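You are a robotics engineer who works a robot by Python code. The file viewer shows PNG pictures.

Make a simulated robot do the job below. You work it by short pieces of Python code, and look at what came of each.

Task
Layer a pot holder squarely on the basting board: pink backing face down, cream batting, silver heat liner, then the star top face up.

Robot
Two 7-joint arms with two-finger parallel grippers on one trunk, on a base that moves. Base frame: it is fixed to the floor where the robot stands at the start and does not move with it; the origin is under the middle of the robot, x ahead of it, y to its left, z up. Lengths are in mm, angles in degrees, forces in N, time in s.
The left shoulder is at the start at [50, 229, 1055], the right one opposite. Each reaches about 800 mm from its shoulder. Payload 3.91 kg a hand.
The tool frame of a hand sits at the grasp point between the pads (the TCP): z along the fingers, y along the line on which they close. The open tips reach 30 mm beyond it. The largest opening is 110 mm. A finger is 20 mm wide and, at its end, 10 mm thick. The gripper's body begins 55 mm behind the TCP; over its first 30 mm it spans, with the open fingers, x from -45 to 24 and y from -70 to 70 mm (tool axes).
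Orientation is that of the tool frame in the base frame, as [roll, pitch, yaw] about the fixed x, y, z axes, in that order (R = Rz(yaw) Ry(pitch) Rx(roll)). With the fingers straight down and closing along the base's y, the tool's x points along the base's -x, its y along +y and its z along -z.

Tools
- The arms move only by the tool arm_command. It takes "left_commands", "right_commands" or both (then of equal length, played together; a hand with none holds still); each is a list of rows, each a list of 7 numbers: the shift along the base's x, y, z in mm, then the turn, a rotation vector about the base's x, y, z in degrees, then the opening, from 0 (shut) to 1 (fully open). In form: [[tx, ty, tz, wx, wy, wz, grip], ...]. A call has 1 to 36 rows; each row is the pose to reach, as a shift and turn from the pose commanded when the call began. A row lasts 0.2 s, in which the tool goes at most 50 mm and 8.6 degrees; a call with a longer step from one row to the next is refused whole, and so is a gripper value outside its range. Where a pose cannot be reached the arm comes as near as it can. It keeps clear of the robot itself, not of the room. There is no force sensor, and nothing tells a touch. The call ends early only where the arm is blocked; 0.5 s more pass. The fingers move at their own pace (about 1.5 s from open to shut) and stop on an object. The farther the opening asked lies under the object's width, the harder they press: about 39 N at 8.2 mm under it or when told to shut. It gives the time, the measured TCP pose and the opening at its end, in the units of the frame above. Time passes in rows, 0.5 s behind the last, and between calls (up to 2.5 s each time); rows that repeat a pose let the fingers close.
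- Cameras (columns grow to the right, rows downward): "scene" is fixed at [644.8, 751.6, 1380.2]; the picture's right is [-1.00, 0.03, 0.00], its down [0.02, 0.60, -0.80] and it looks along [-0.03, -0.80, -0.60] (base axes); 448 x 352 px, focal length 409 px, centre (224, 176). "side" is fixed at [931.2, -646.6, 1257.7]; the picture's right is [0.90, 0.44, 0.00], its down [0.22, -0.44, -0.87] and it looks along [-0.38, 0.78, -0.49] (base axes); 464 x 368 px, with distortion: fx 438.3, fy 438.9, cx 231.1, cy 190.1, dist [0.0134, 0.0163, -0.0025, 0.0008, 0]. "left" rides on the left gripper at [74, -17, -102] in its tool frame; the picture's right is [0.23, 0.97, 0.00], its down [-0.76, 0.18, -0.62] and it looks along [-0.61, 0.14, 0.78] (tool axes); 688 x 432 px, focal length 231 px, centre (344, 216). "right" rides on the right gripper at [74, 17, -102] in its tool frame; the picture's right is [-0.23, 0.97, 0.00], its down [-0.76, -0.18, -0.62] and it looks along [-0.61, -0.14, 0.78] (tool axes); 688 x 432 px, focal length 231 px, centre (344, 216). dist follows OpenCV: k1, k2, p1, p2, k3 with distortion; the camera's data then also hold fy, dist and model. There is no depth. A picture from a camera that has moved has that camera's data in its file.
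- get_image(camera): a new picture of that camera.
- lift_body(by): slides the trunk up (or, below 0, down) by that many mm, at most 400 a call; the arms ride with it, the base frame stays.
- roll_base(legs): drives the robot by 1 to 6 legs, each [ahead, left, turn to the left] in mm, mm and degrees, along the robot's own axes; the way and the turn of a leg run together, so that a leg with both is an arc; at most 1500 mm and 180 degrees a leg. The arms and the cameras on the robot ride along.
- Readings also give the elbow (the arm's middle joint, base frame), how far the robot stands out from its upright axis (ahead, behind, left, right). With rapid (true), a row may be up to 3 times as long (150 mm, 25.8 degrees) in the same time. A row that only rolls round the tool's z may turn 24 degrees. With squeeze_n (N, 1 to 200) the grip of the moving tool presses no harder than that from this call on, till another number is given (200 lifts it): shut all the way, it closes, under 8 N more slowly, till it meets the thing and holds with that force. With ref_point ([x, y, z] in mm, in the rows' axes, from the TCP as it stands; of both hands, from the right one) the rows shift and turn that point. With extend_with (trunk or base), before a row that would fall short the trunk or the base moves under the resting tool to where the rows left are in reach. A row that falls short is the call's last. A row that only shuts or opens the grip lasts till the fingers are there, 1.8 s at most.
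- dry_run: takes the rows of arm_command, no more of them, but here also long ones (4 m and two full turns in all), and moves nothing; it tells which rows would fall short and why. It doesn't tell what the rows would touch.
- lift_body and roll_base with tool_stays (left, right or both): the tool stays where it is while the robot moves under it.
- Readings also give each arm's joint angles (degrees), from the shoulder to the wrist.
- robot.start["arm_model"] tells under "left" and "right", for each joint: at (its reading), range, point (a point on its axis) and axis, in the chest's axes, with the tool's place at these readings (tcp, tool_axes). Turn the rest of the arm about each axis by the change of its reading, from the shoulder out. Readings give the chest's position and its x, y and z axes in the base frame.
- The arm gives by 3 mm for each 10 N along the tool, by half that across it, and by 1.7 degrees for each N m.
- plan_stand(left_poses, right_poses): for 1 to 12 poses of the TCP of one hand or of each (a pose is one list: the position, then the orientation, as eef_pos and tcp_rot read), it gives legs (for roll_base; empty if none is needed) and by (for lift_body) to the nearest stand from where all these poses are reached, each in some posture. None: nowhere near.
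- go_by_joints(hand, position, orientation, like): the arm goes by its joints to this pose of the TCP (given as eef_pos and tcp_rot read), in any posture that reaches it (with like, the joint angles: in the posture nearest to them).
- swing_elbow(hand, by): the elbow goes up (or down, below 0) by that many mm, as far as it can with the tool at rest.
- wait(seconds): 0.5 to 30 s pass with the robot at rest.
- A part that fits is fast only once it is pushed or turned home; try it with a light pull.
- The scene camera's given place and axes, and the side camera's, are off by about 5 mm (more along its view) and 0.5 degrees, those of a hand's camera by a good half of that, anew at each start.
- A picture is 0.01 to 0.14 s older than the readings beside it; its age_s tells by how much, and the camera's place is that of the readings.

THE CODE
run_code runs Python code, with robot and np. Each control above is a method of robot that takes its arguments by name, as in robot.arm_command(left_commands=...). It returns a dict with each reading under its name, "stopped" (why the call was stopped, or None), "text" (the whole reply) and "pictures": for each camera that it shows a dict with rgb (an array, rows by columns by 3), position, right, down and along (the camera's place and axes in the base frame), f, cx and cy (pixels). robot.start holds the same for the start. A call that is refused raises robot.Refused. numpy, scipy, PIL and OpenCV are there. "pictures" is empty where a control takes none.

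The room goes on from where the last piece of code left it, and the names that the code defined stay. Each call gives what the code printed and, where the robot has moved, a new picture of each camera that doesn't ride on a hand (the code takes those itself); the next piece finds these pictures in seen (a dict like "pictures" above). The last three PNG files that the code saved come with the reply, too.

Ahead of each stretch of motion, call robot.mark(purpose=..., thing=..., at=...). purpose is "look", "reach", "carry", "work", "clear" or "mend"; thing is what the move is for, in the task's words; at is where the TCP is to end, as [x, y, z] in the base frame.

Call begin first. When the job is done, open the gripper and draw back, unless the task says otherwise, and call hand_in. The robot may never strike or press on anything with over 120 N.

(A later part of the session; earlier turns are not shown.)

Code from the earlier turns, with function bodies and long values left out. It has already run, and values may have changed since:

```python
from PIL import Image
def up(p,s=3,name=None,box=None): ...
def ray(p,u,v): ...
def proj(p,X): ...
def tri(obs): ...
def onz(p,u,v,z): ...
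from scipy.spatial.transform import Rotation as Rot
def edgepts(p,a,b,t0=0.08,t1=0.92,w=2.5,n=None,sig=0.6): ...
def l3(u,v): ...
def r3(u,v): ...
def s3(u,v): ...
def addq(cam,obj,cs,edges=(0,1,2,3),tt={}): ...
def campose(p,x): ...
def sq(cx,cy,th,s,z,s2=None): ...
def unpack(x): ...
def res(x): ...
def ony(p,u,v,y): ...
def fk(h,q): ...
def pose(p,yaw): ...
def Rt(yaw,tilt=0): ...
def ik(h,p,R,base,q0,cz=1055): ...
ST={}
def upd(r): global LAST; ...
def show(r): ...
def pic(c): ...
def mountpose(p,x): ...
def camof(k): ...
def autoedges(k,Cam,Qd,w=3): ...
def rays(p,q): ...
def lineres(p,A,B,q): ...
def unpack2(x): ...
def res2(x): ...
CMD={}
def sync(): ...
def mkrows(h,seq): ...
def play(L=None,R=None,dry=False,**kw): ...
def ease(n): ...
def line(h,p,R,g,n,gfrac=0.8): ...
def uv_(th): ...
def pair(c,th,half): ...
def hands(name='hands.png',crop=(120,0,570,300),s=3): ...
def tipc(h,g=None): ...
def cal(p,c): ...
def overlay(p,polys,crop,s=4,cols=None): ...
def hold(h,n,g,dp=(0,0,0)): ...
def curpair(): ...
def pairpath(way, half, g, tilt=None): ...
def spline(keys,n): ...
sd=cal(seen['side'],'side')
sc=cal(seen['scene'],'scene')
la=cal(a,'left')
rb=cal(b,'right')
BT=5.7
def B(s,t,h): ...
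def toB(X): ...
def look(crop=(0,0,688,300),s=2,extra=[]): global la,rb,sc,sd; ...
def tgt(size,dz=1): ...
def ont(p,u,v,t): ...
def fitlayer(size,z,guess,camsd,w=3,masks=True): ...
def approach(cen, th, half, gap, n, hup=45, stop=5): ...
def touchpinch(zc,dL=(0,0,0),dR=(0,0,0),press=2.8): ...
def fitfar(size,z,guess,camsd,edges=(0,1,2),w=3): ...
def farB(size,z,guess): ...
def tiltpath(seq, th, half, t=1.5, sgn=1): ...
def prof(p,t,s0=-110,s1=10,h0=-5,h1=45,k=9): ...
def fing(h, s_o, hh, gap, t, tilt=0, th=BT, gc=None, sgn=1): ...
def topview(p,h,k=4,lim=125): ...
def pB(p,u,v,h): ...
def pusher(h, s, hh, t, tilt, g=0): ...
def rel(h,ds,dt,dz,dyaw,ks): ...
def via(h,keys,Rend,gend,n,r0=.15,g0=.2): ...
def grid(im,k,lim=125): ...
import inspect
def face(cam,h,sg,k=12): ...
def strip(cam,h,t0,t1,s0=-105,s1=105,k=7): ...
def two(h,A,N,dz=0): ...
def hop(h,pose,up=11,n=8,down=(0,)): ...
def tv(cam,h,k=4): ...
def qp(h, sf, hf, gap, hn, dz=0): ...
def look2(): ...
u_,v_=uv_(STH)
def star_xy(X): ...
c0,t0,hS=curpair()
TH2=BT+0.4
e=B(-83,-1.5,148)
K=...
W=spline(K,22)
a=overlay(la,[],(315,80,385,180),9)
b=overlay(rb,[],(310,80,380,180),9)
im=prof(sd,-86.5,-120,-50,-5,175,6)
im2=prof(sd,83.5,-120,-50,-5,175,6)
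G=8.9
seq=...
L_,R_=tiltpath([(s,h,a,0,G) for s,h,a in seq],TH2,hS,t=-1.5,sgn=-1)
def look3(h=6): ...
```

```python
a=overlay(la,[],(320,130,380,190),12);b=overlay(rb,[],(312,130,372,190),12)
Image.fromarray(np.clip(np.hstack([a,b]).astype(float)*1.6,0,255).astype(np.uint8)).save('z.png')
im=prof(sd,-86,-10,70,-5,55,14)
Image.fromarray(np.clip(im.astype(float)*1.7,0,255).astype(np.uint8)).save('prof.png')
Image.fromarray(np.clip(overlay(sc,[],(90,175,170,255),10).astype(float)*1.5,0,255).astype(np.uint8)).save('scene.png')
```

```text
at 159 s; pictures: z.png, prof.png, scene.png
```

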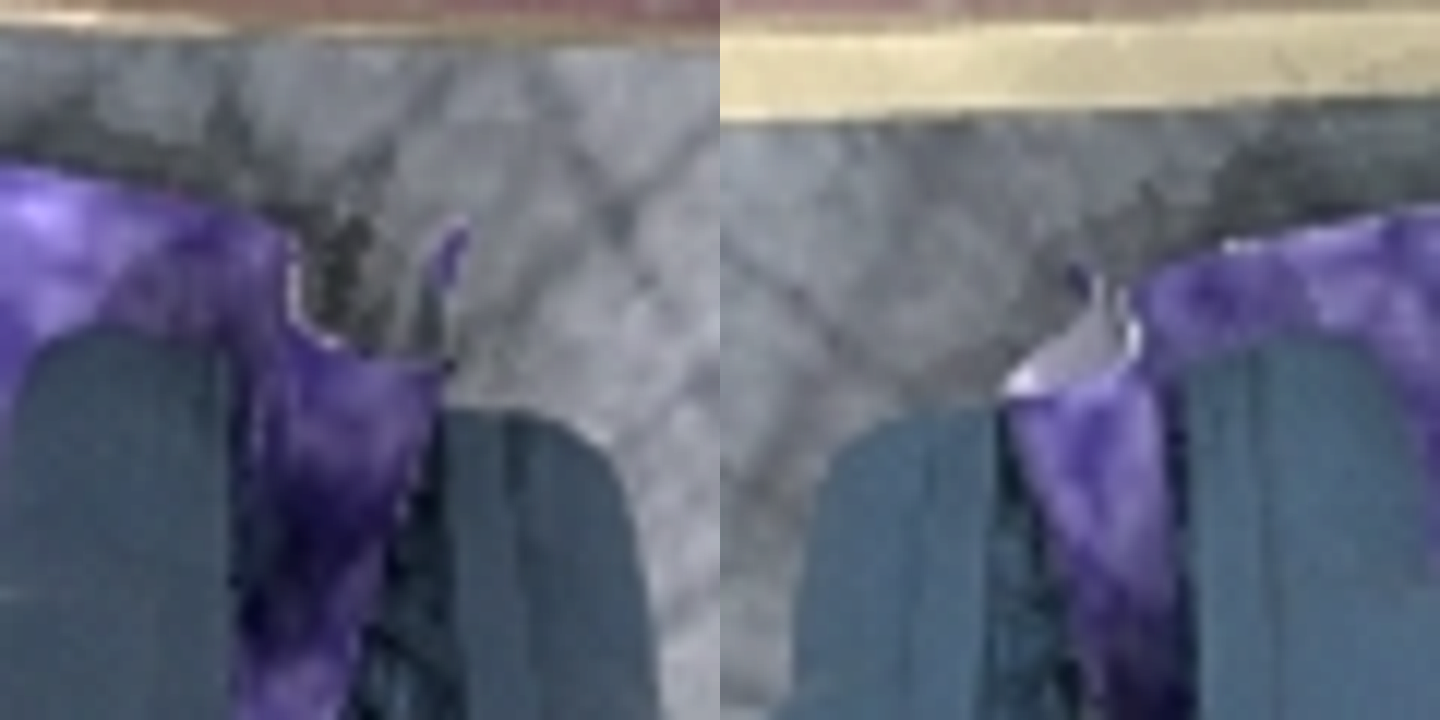

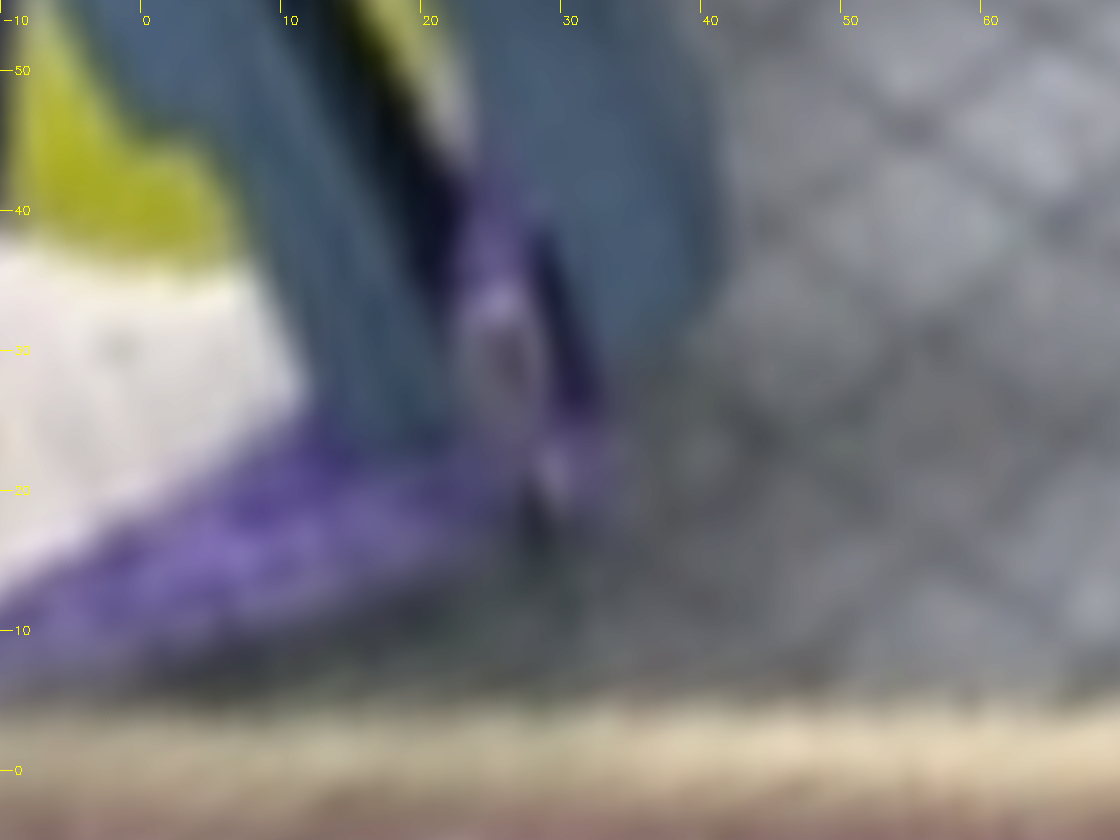

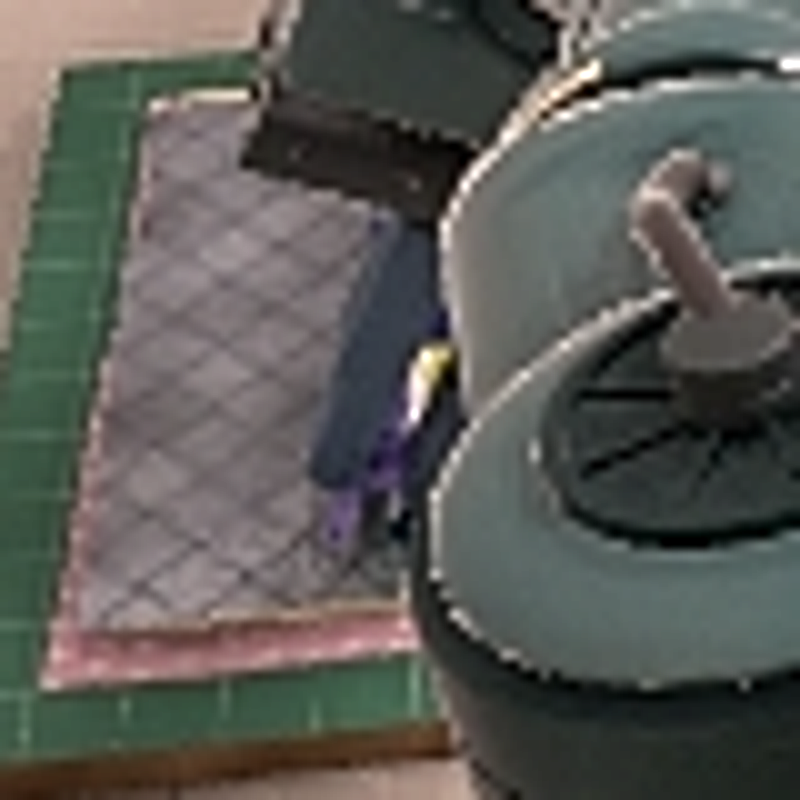

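```python
seq=[(28,23.5,27),(33,23,27),(36.8,21.5,27),(37.7,18,27),(37.7,14.8,26),(37.2,13.6,21),(34.5,12.9,17),(31.5,12.1,11),(29.4,11.2,5),(29,10.5,1)]
L_,R_=tiltpath([(s,h,a,0,G) for s,h,a in seq],TH2,hS,t=-0.8,sgn=-1)
robot.mark(purpose='carry',thing='star top',at=list(map(float,L_[-1][0])))
r=play(L_,R_)
look3(7)
def zoomtips():
    a=overlay(la,[],(300,120,420,200),7);b=overlay(rb,[],(272,120,392,200),7)
    Image.fromarray(np.clip(np.hstack([a,b]).astype(float)*1.5,0,255).astype(np.uint8)).save('z.png')
zoomtips()
Image.fromarray(np.vstack([strip(la,7,20,120,s0=-110,s1=120,k=6),strip(rb,7,-120,-20,s0=-110,s1=120,k=6)])).save('strips.png')
```

```text
left err [ 0.2 -1.7  0.1] [0.1 0.1 0. ] gap 8.9 at [844.3 127.1 809.7]
right err [ 2.7  0.2 -1.1] [-0.   0.2  0.2] gap 8.5 at [861.9 -12.2 808.5]
at 161 s; pictures: scene, side, side.png, z.png, strips.png
```

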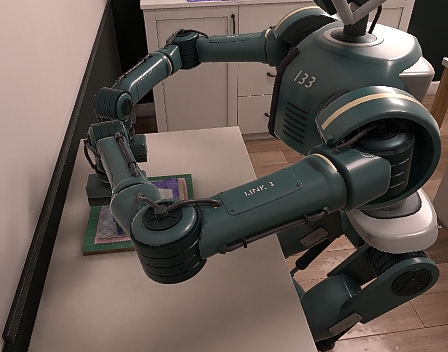

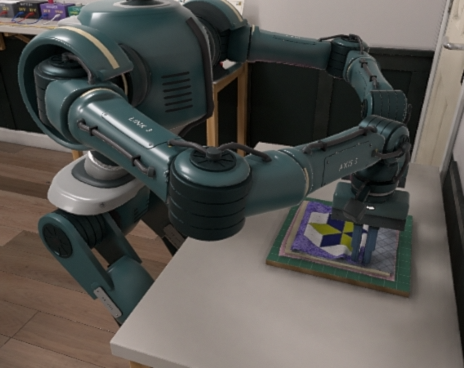

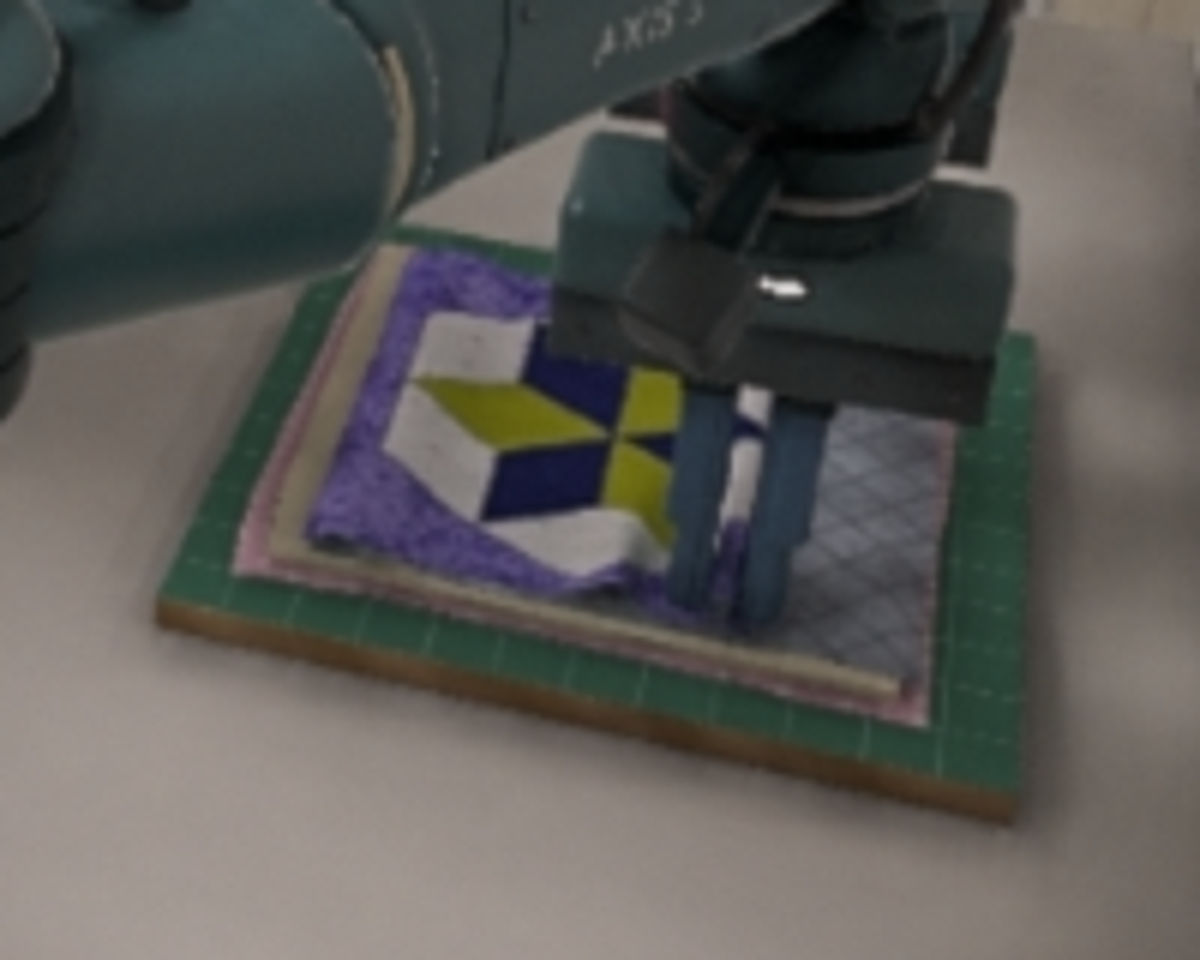

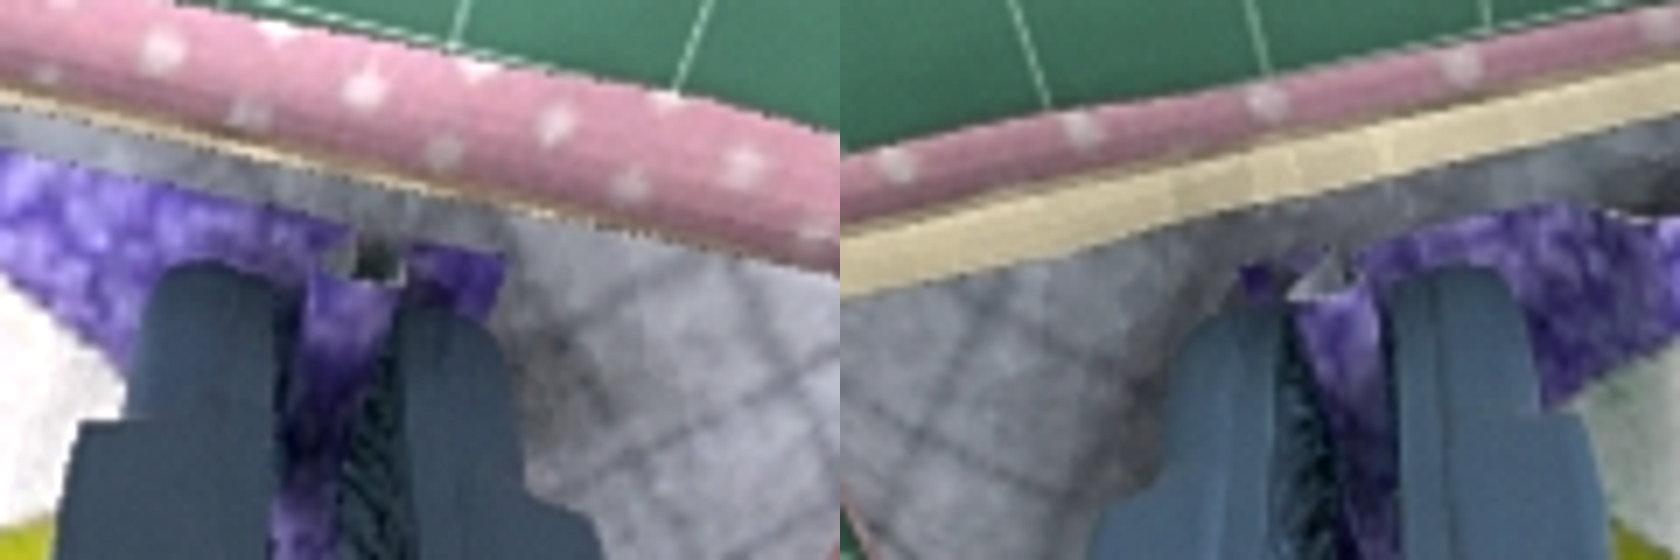

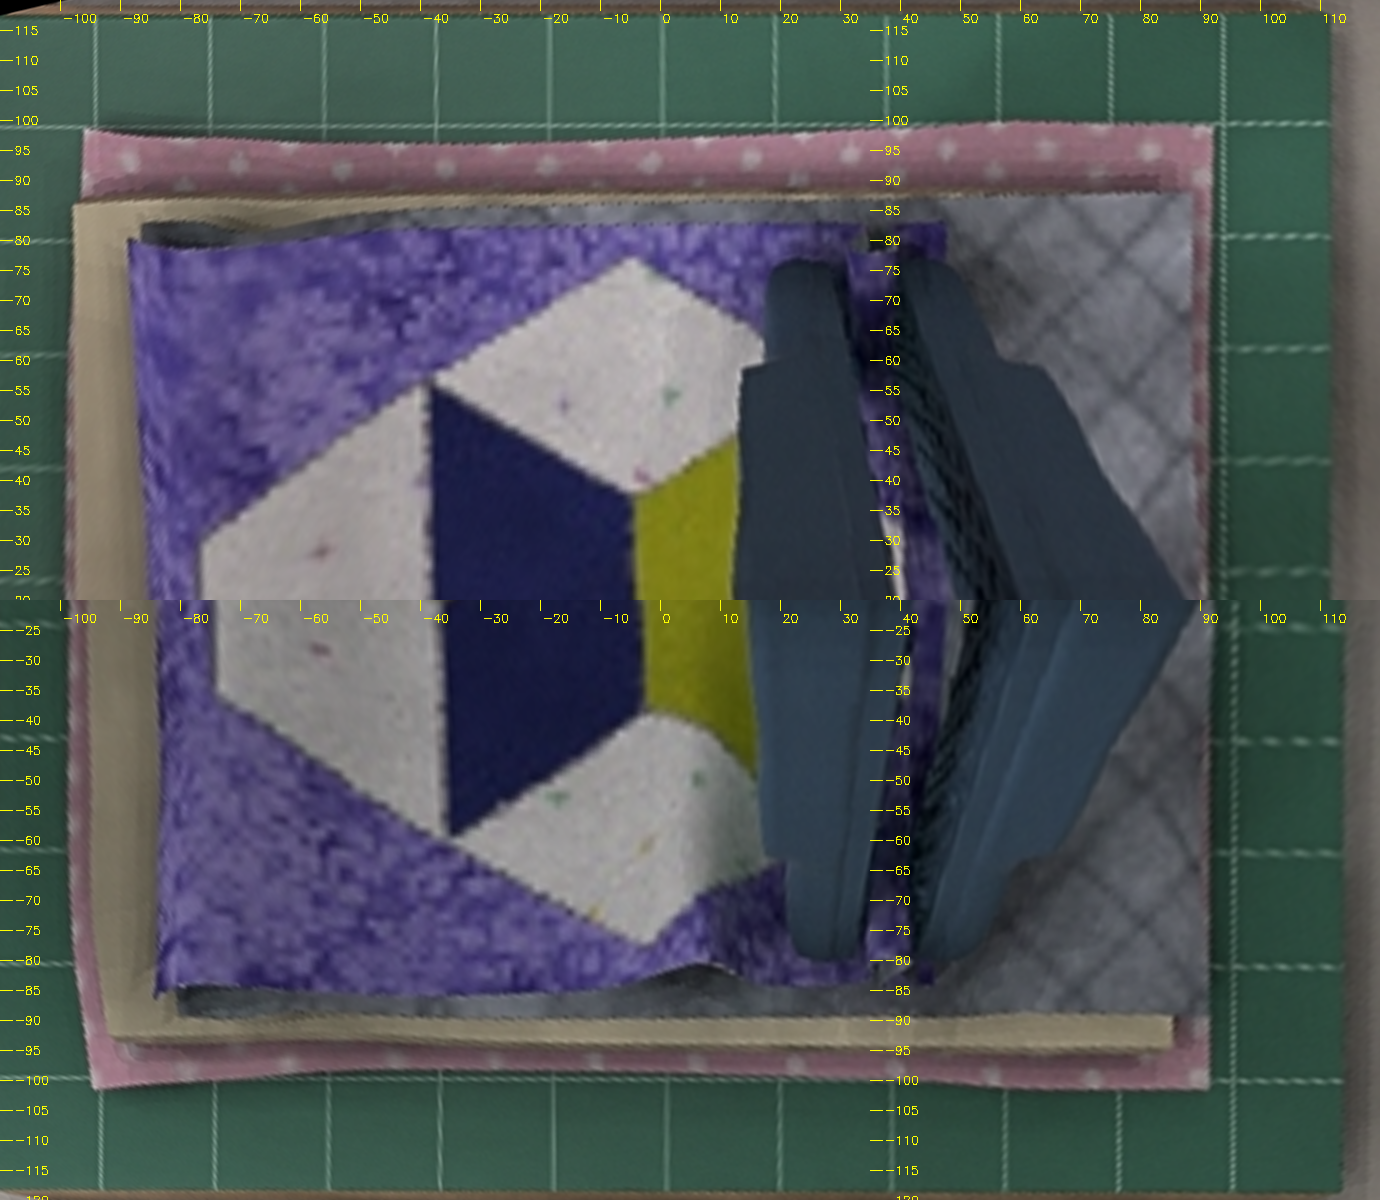

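```python
def inner(h,s_i,hh,gap,tilt,t,gc=None):
    # pose from the inner (near) finger's inner tip edge; the sheet lies toward -s
    u,v=uv_(TH2);ar=np.radians(tilt);z=np.sin(ar)*u-np.cos(ar)*np.array([0,0,1.]);y=-np.cos(ar)*u-np.sin(ar)*np.array([0,0,1.])
    tip=B(s_i,t,hh)-[0,0,30]-y*gap/2
    Rm=Rot.from_rotvec(-v*ar).as_matrix()@Rt(TH2+(90 if h=='left' else -90))
    return (tip-30*z,Rm,(gap if gc is None else gc)/110)
TS={'left':-0.8+hS,'right':-0.8-hS};S0={'left':28.5,'right':29.5};S1={'left':37.0,'right':36.8}
for h in TS: print(inner(h,S0[h],10.5,G,1,TS[h],0)[0]-CMD[h]['p'])
S={h:[inner(h,S0[h]+(S1[h]-S0[h])*k,hh,G,a,TS[h],0) for k,hh,a in[(.35,10.6,1),(.72,10.6,1),(1,10.2,.8),(1,8.4,.5),(1,6.8,.4)]] for h in TS}
robot.mark(purpose='carry',thing='star top',at=list(map(float,S['left'][-1][0])))
r=play(S['left'],S['right'])
def look4():
    look(crop=(0,0,688,300),s=2)
    Image.fromarray(overlay(sd,[],(240,160,440,320),6)).save('side.png')
    zoomtips()
    Image.fromarray(np.vstack([strip(la,7,20,120,s0=-110,s1=120,k=6),strip(rb,7,-120,-20,s0=-110,s1=120,k=6)])).save('strips.png')
look4()
```

```text
[-0.  0.  0.]
[ 0. -0.  0.]
left err [-1.1 -1.1  1.5] [-0.1 -0.1  0. ] gap 8.9 at [851.8 128.6 807.3]
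right err [1.5 0.9 2.6] [0.2 0.1 0.1] gap 8.5 at [868.3 -10.7 808.4]
at 163 s; pictures: scene, side, side.png, z.png, strips.png
```

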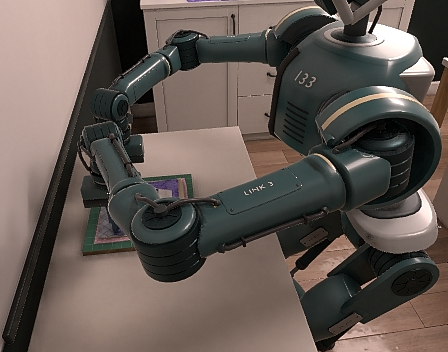

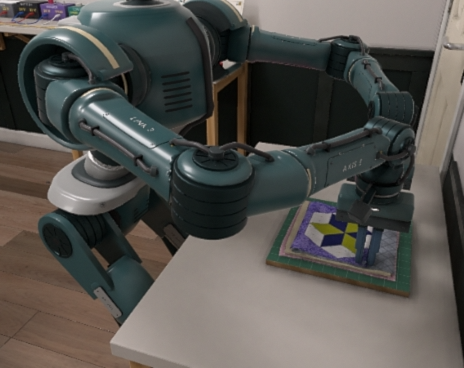

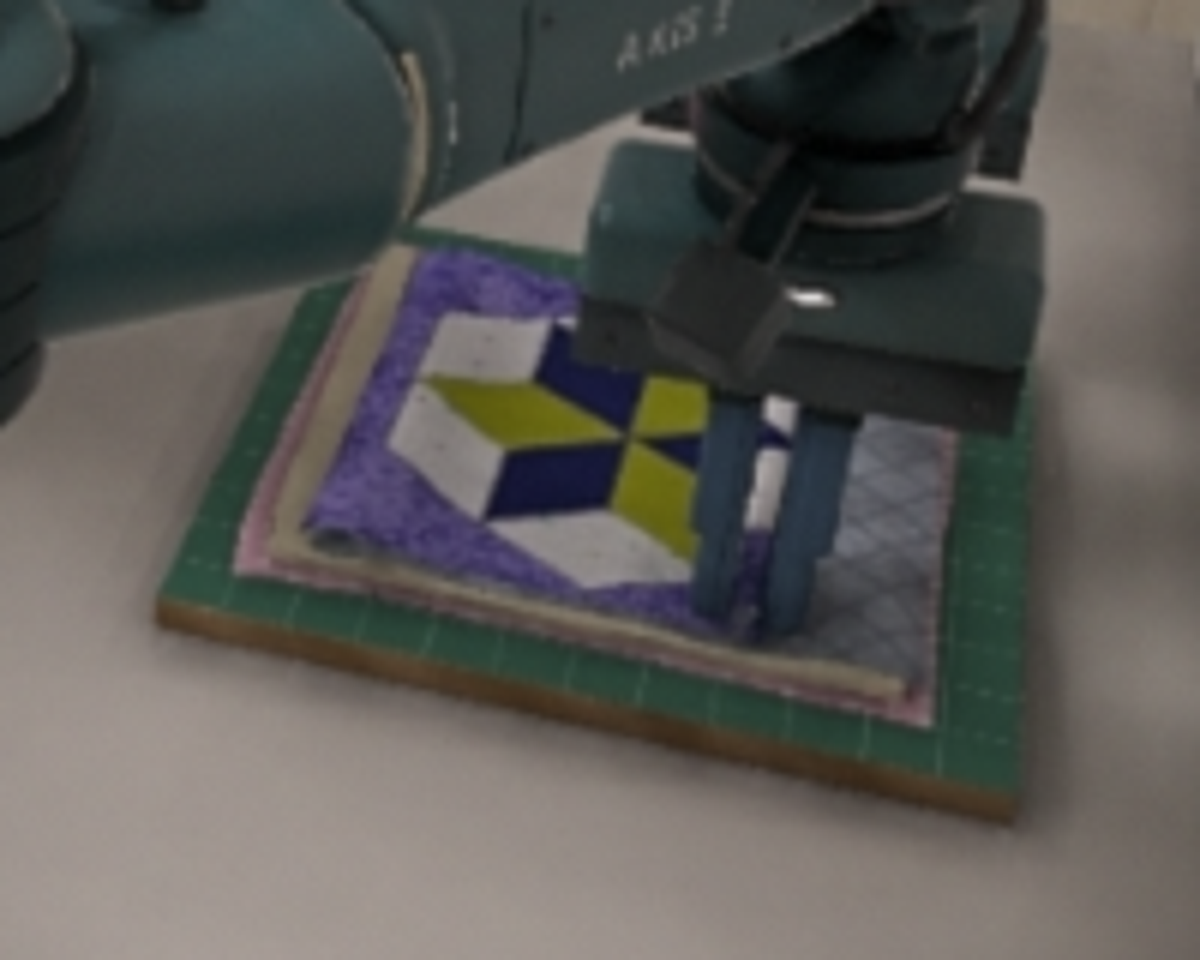

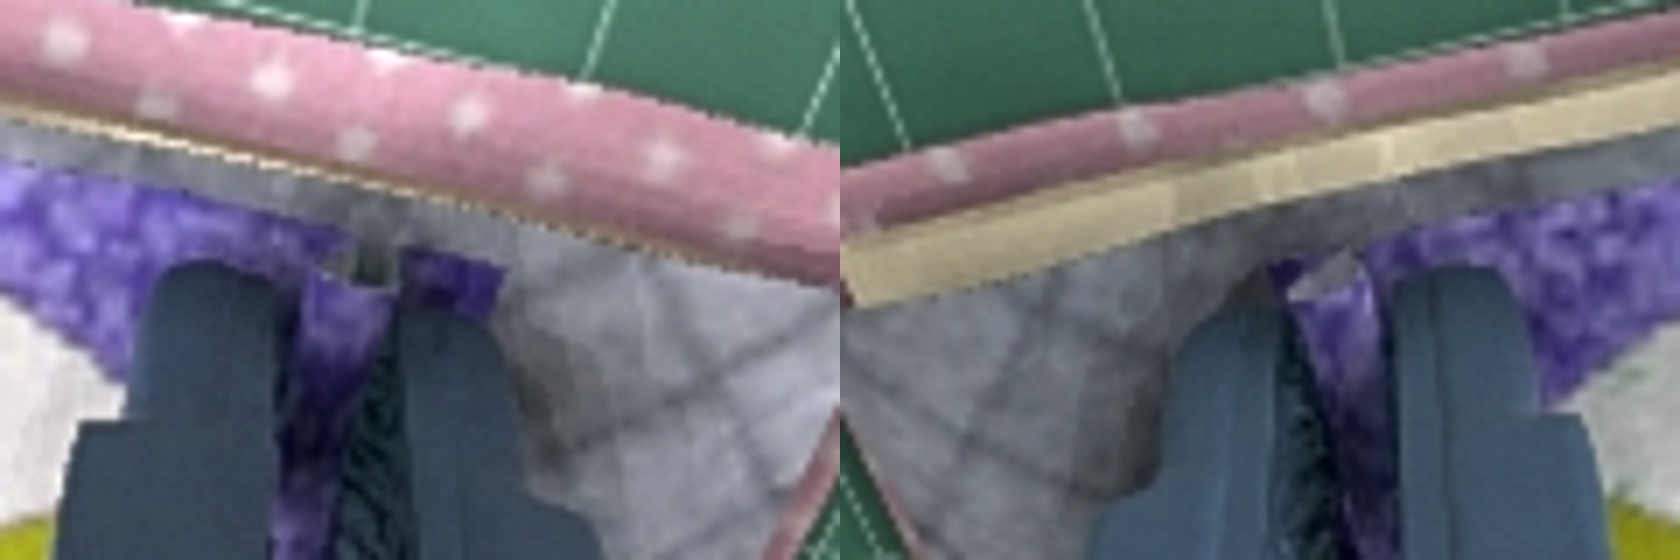

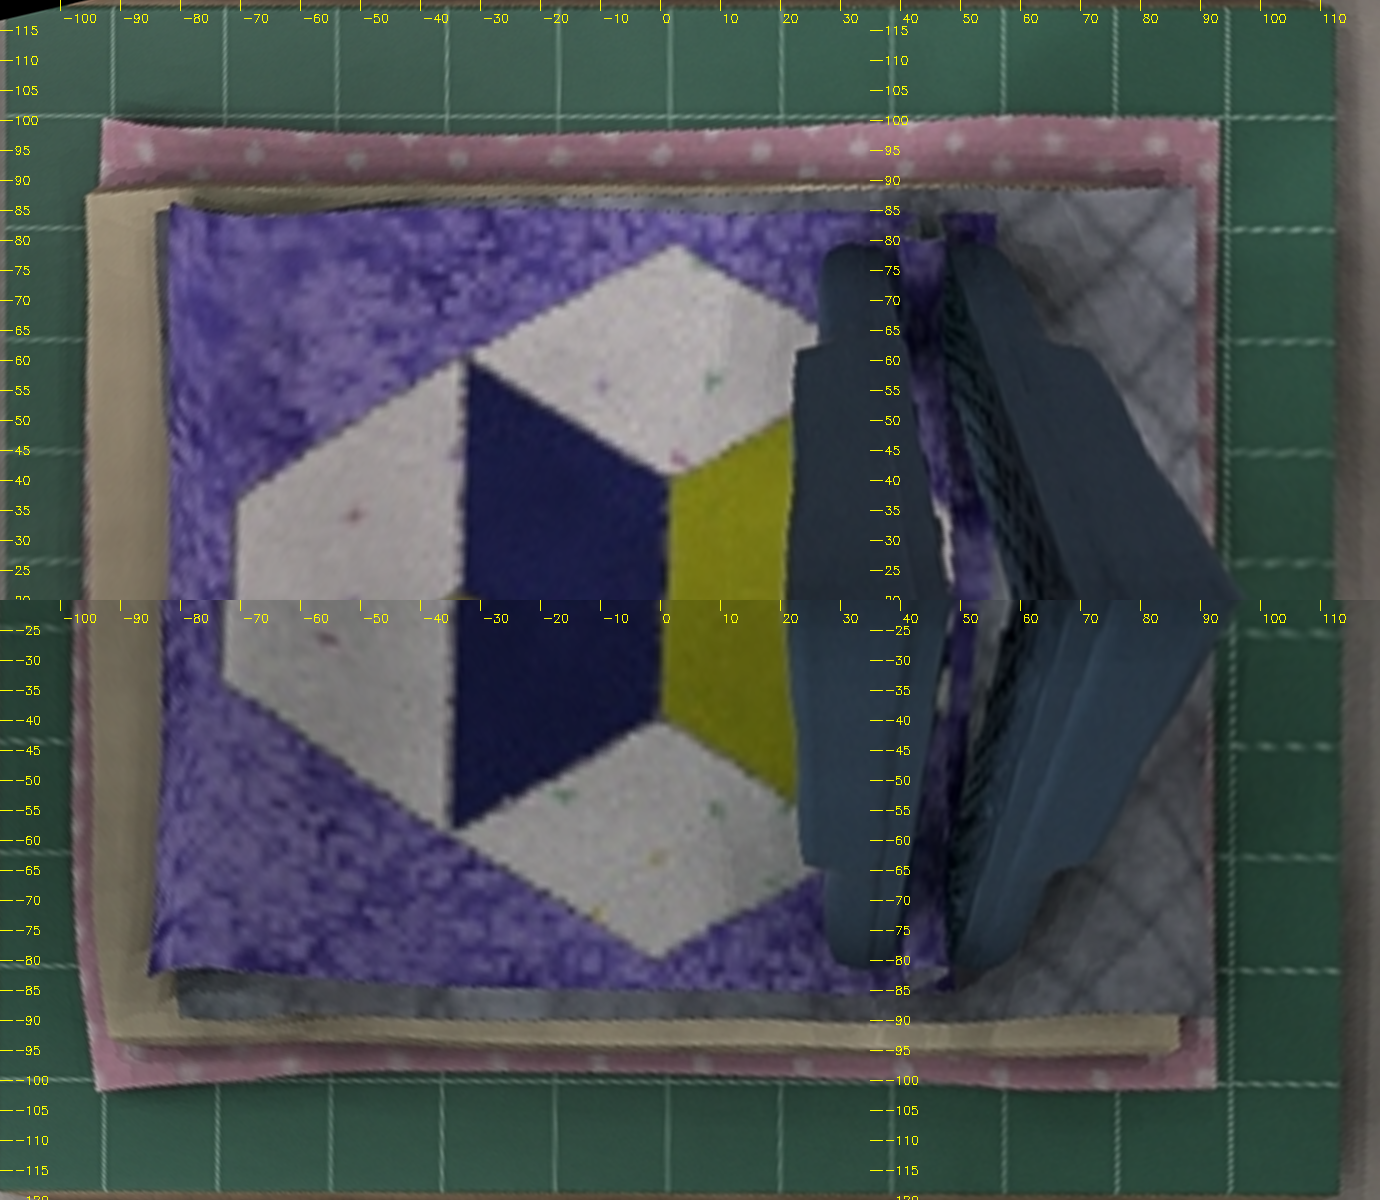

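```python
S={h:[inner(h,S1[h],7.6,G,4.5,TS[h],0),inner(h,S1[h],7.7,13,5,TS[h]),inner(h,S1[h],7.6,17,4.6,TS[h])] for h in TS}
robot.mark(purpose='work',thing='star top',at=list(map(float,S['left'][-1][0])))
r=play(S['left'],S['right'])
look4()
```

```text
left err [-0.2 -1.   1.2] [-0.3 -0.  -0.1] gap 17.1 at [854.5 128.9 808.4]
right err [1.2 0.9 1.5] [ 0.1 -0.1  0.1] gap 17.1 at [869.8 -10.5 808.7]
at 164 s; pictures: scene, side, side.png, z.png, strips.png
```

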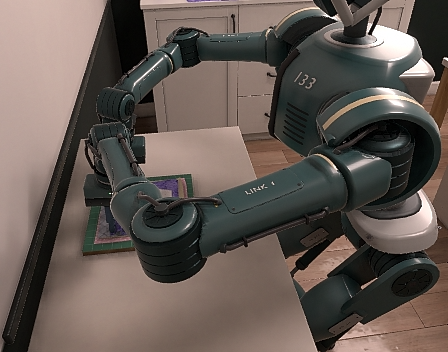

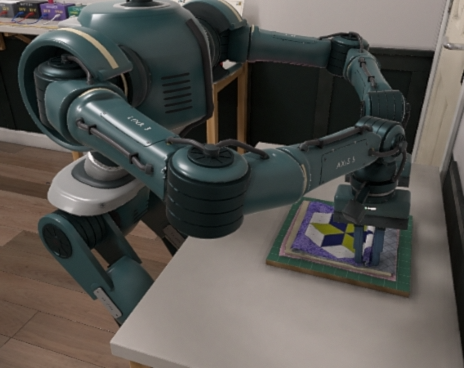

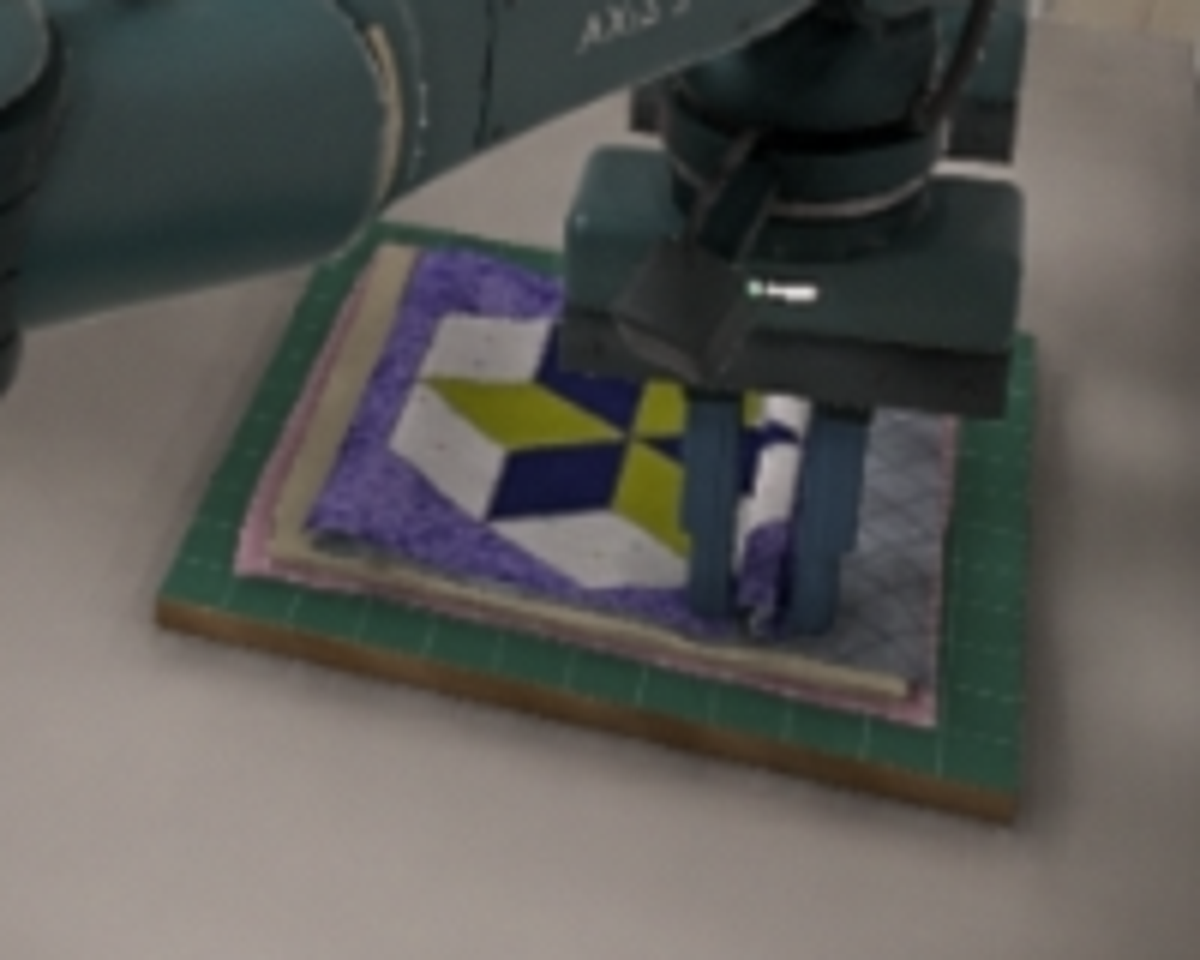

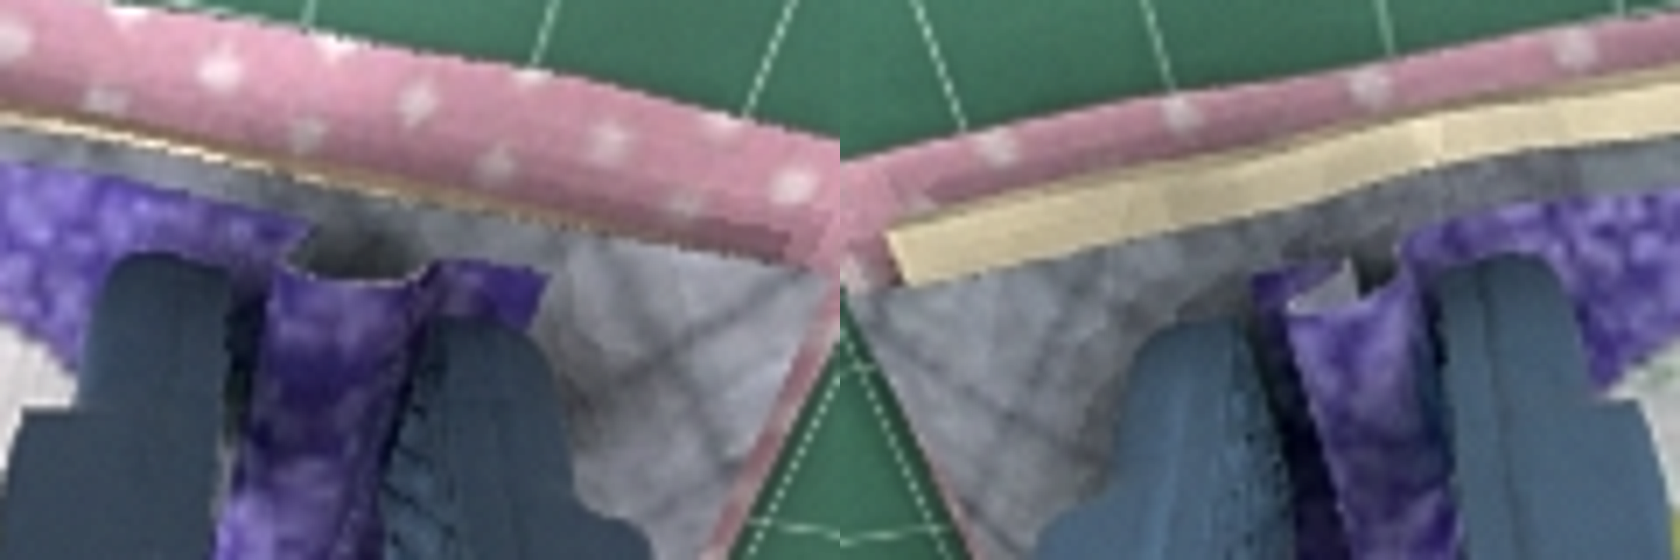

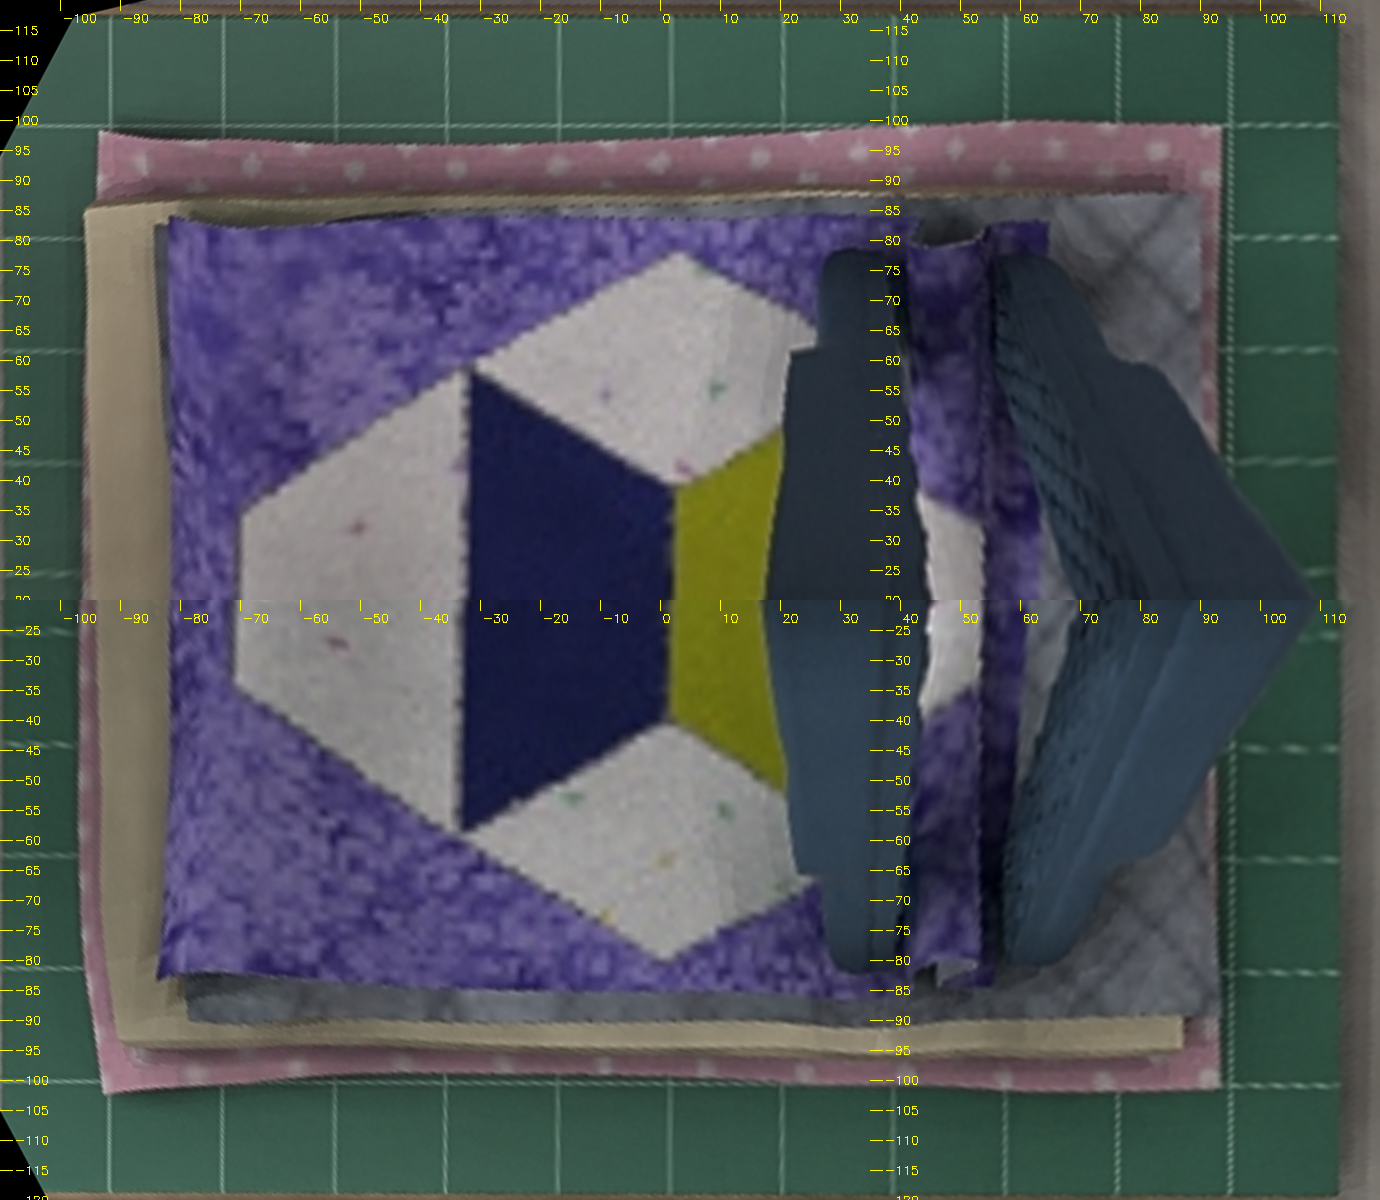

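```python
h='left'
SL=[inner(h,S1[h],7.1,17,1.5,TS[h]),inner(h,S1[h],6.9,20.5,.5,TS[h]),inner(h,S1[h],6.9,24,.45,TS[h]),inner(h,S1[h],6.9,27.5,.4,TS[h])]
robot.mark(purpose='work',thing='star top',at=list(map(float,SL[-1][0])))
r=play(SL,None)
look4()
```

```text
left err [-0.8  0.3  2.1] [-0.   0.2 -0. ] gap 27.5 at [861.3 131.  808.1]
at 165 s; pictures: scene, side, side.png, z.png, strips.png
```

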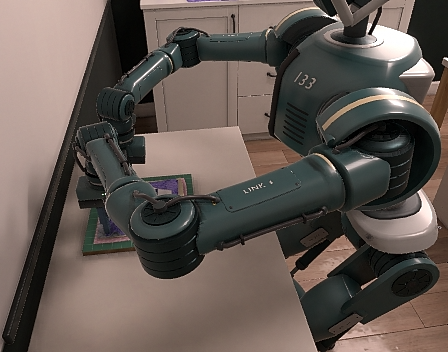

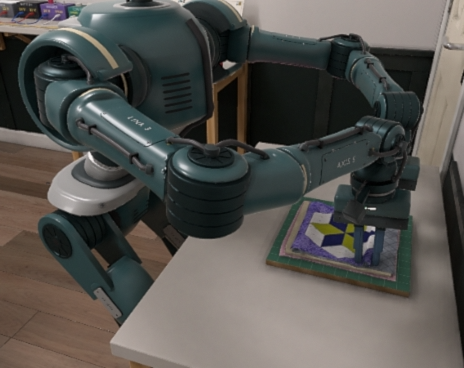

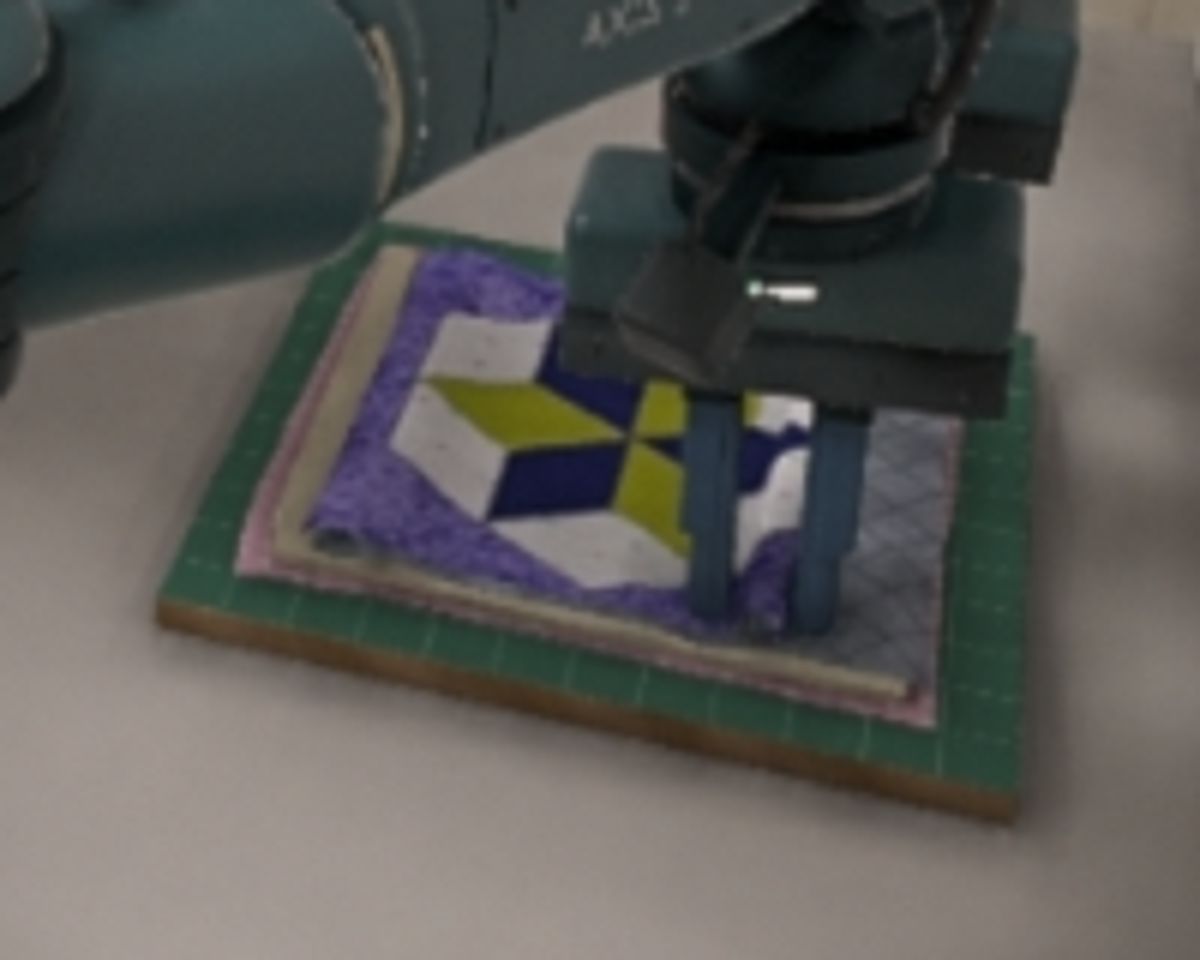

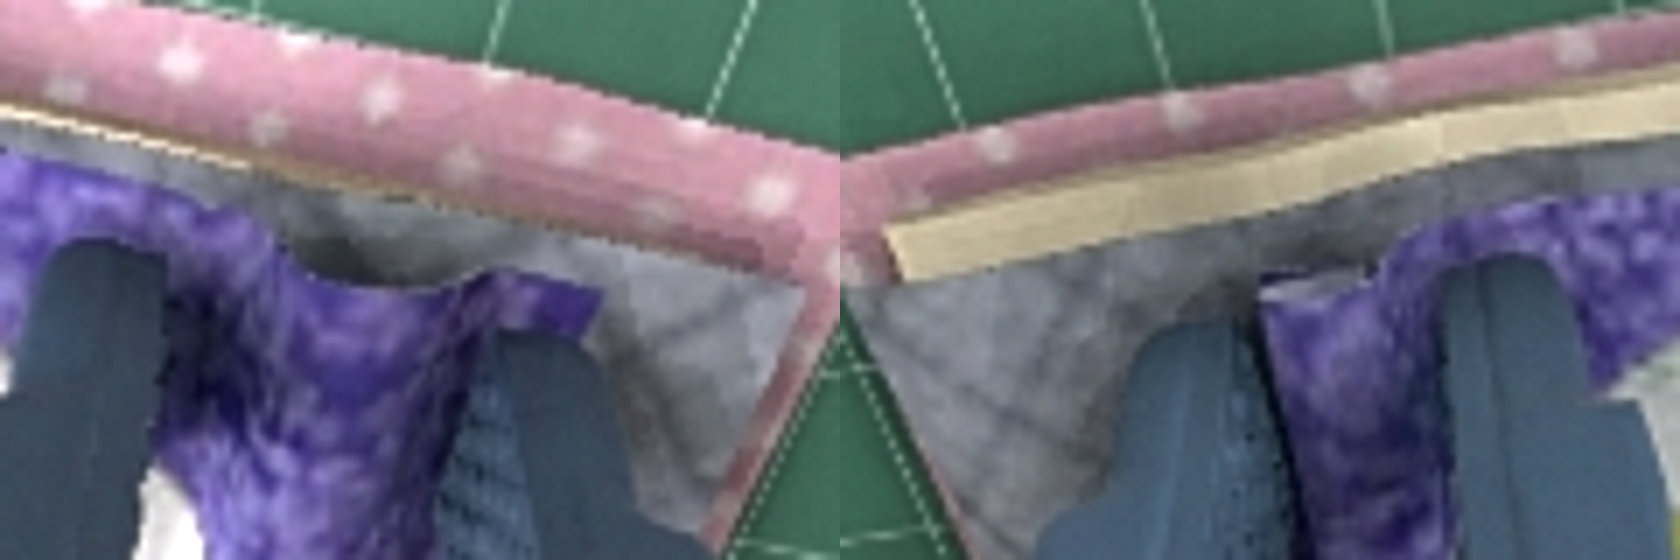

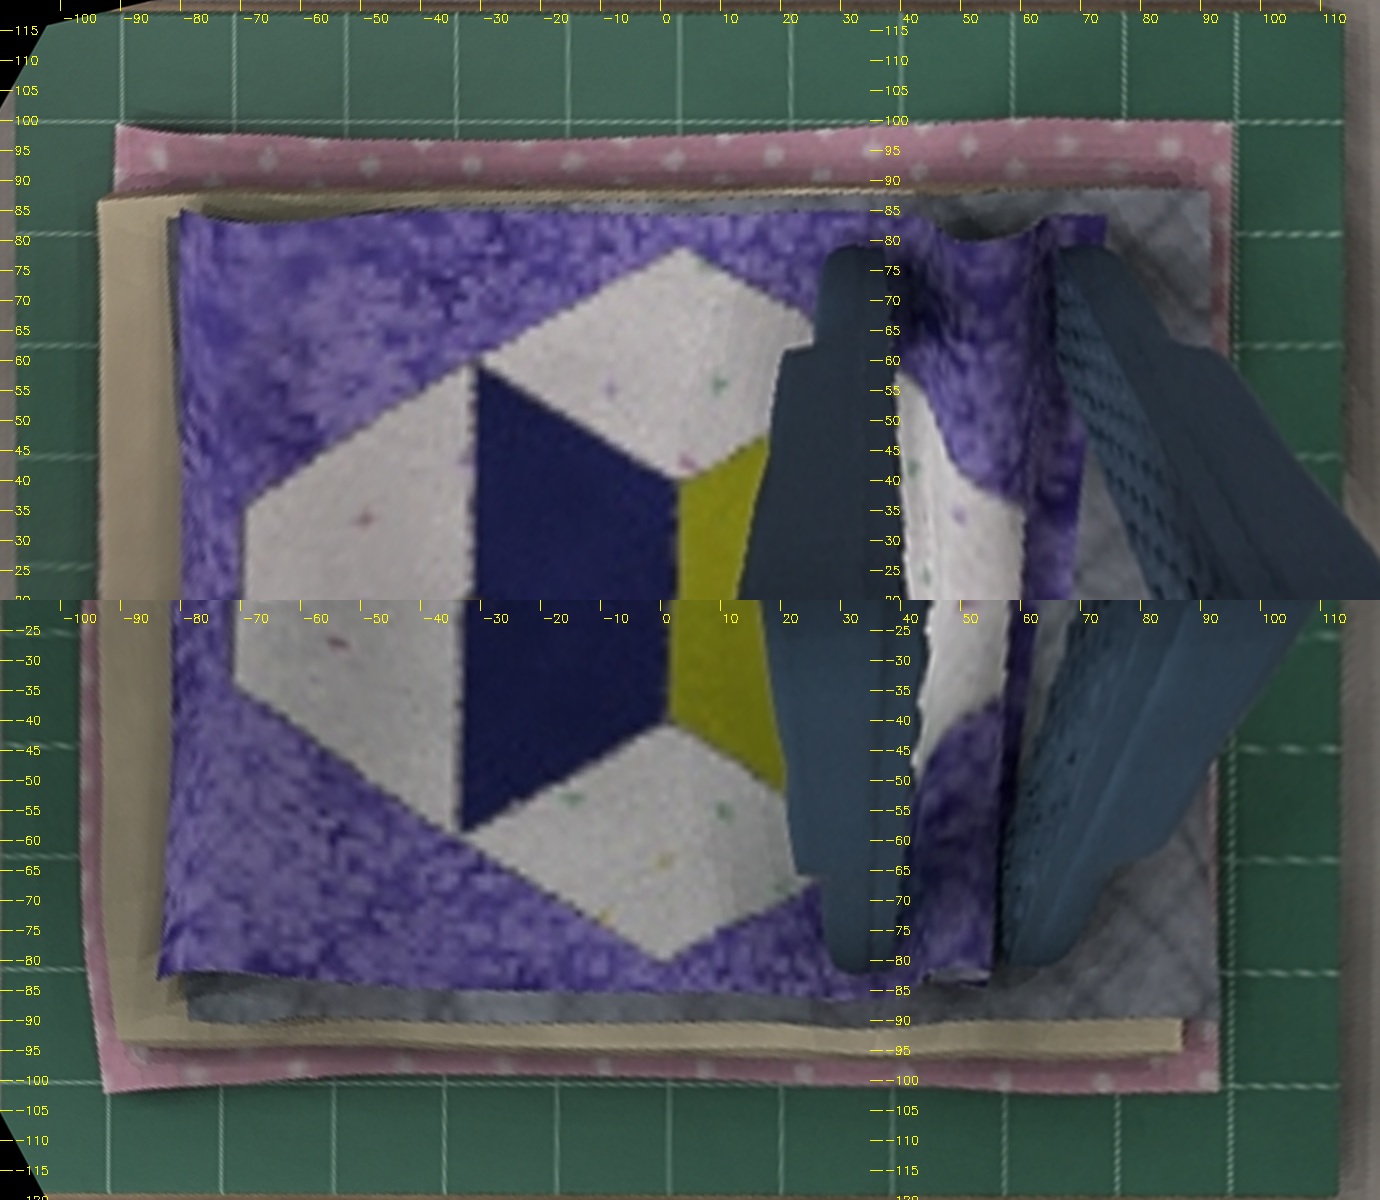

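```python
h='left'
SL=[inner(h,S1[h],6.9,g,.35,TS[h]) for g in(30.8,34.1,37.4,40.7)]
robot.mark(purpose='work',thing='star top',at=list(map(float,SL[-1][0])))
r=play(SL,None)
look4()
```

```text
left err [-0.6 -1.2  2.2] [-0.1  0.1  0.1] gap 40.3 at [868.1 130.2 808.2]
at 166 s; pictures: scene, side, side.png, z.png, strips.png
```

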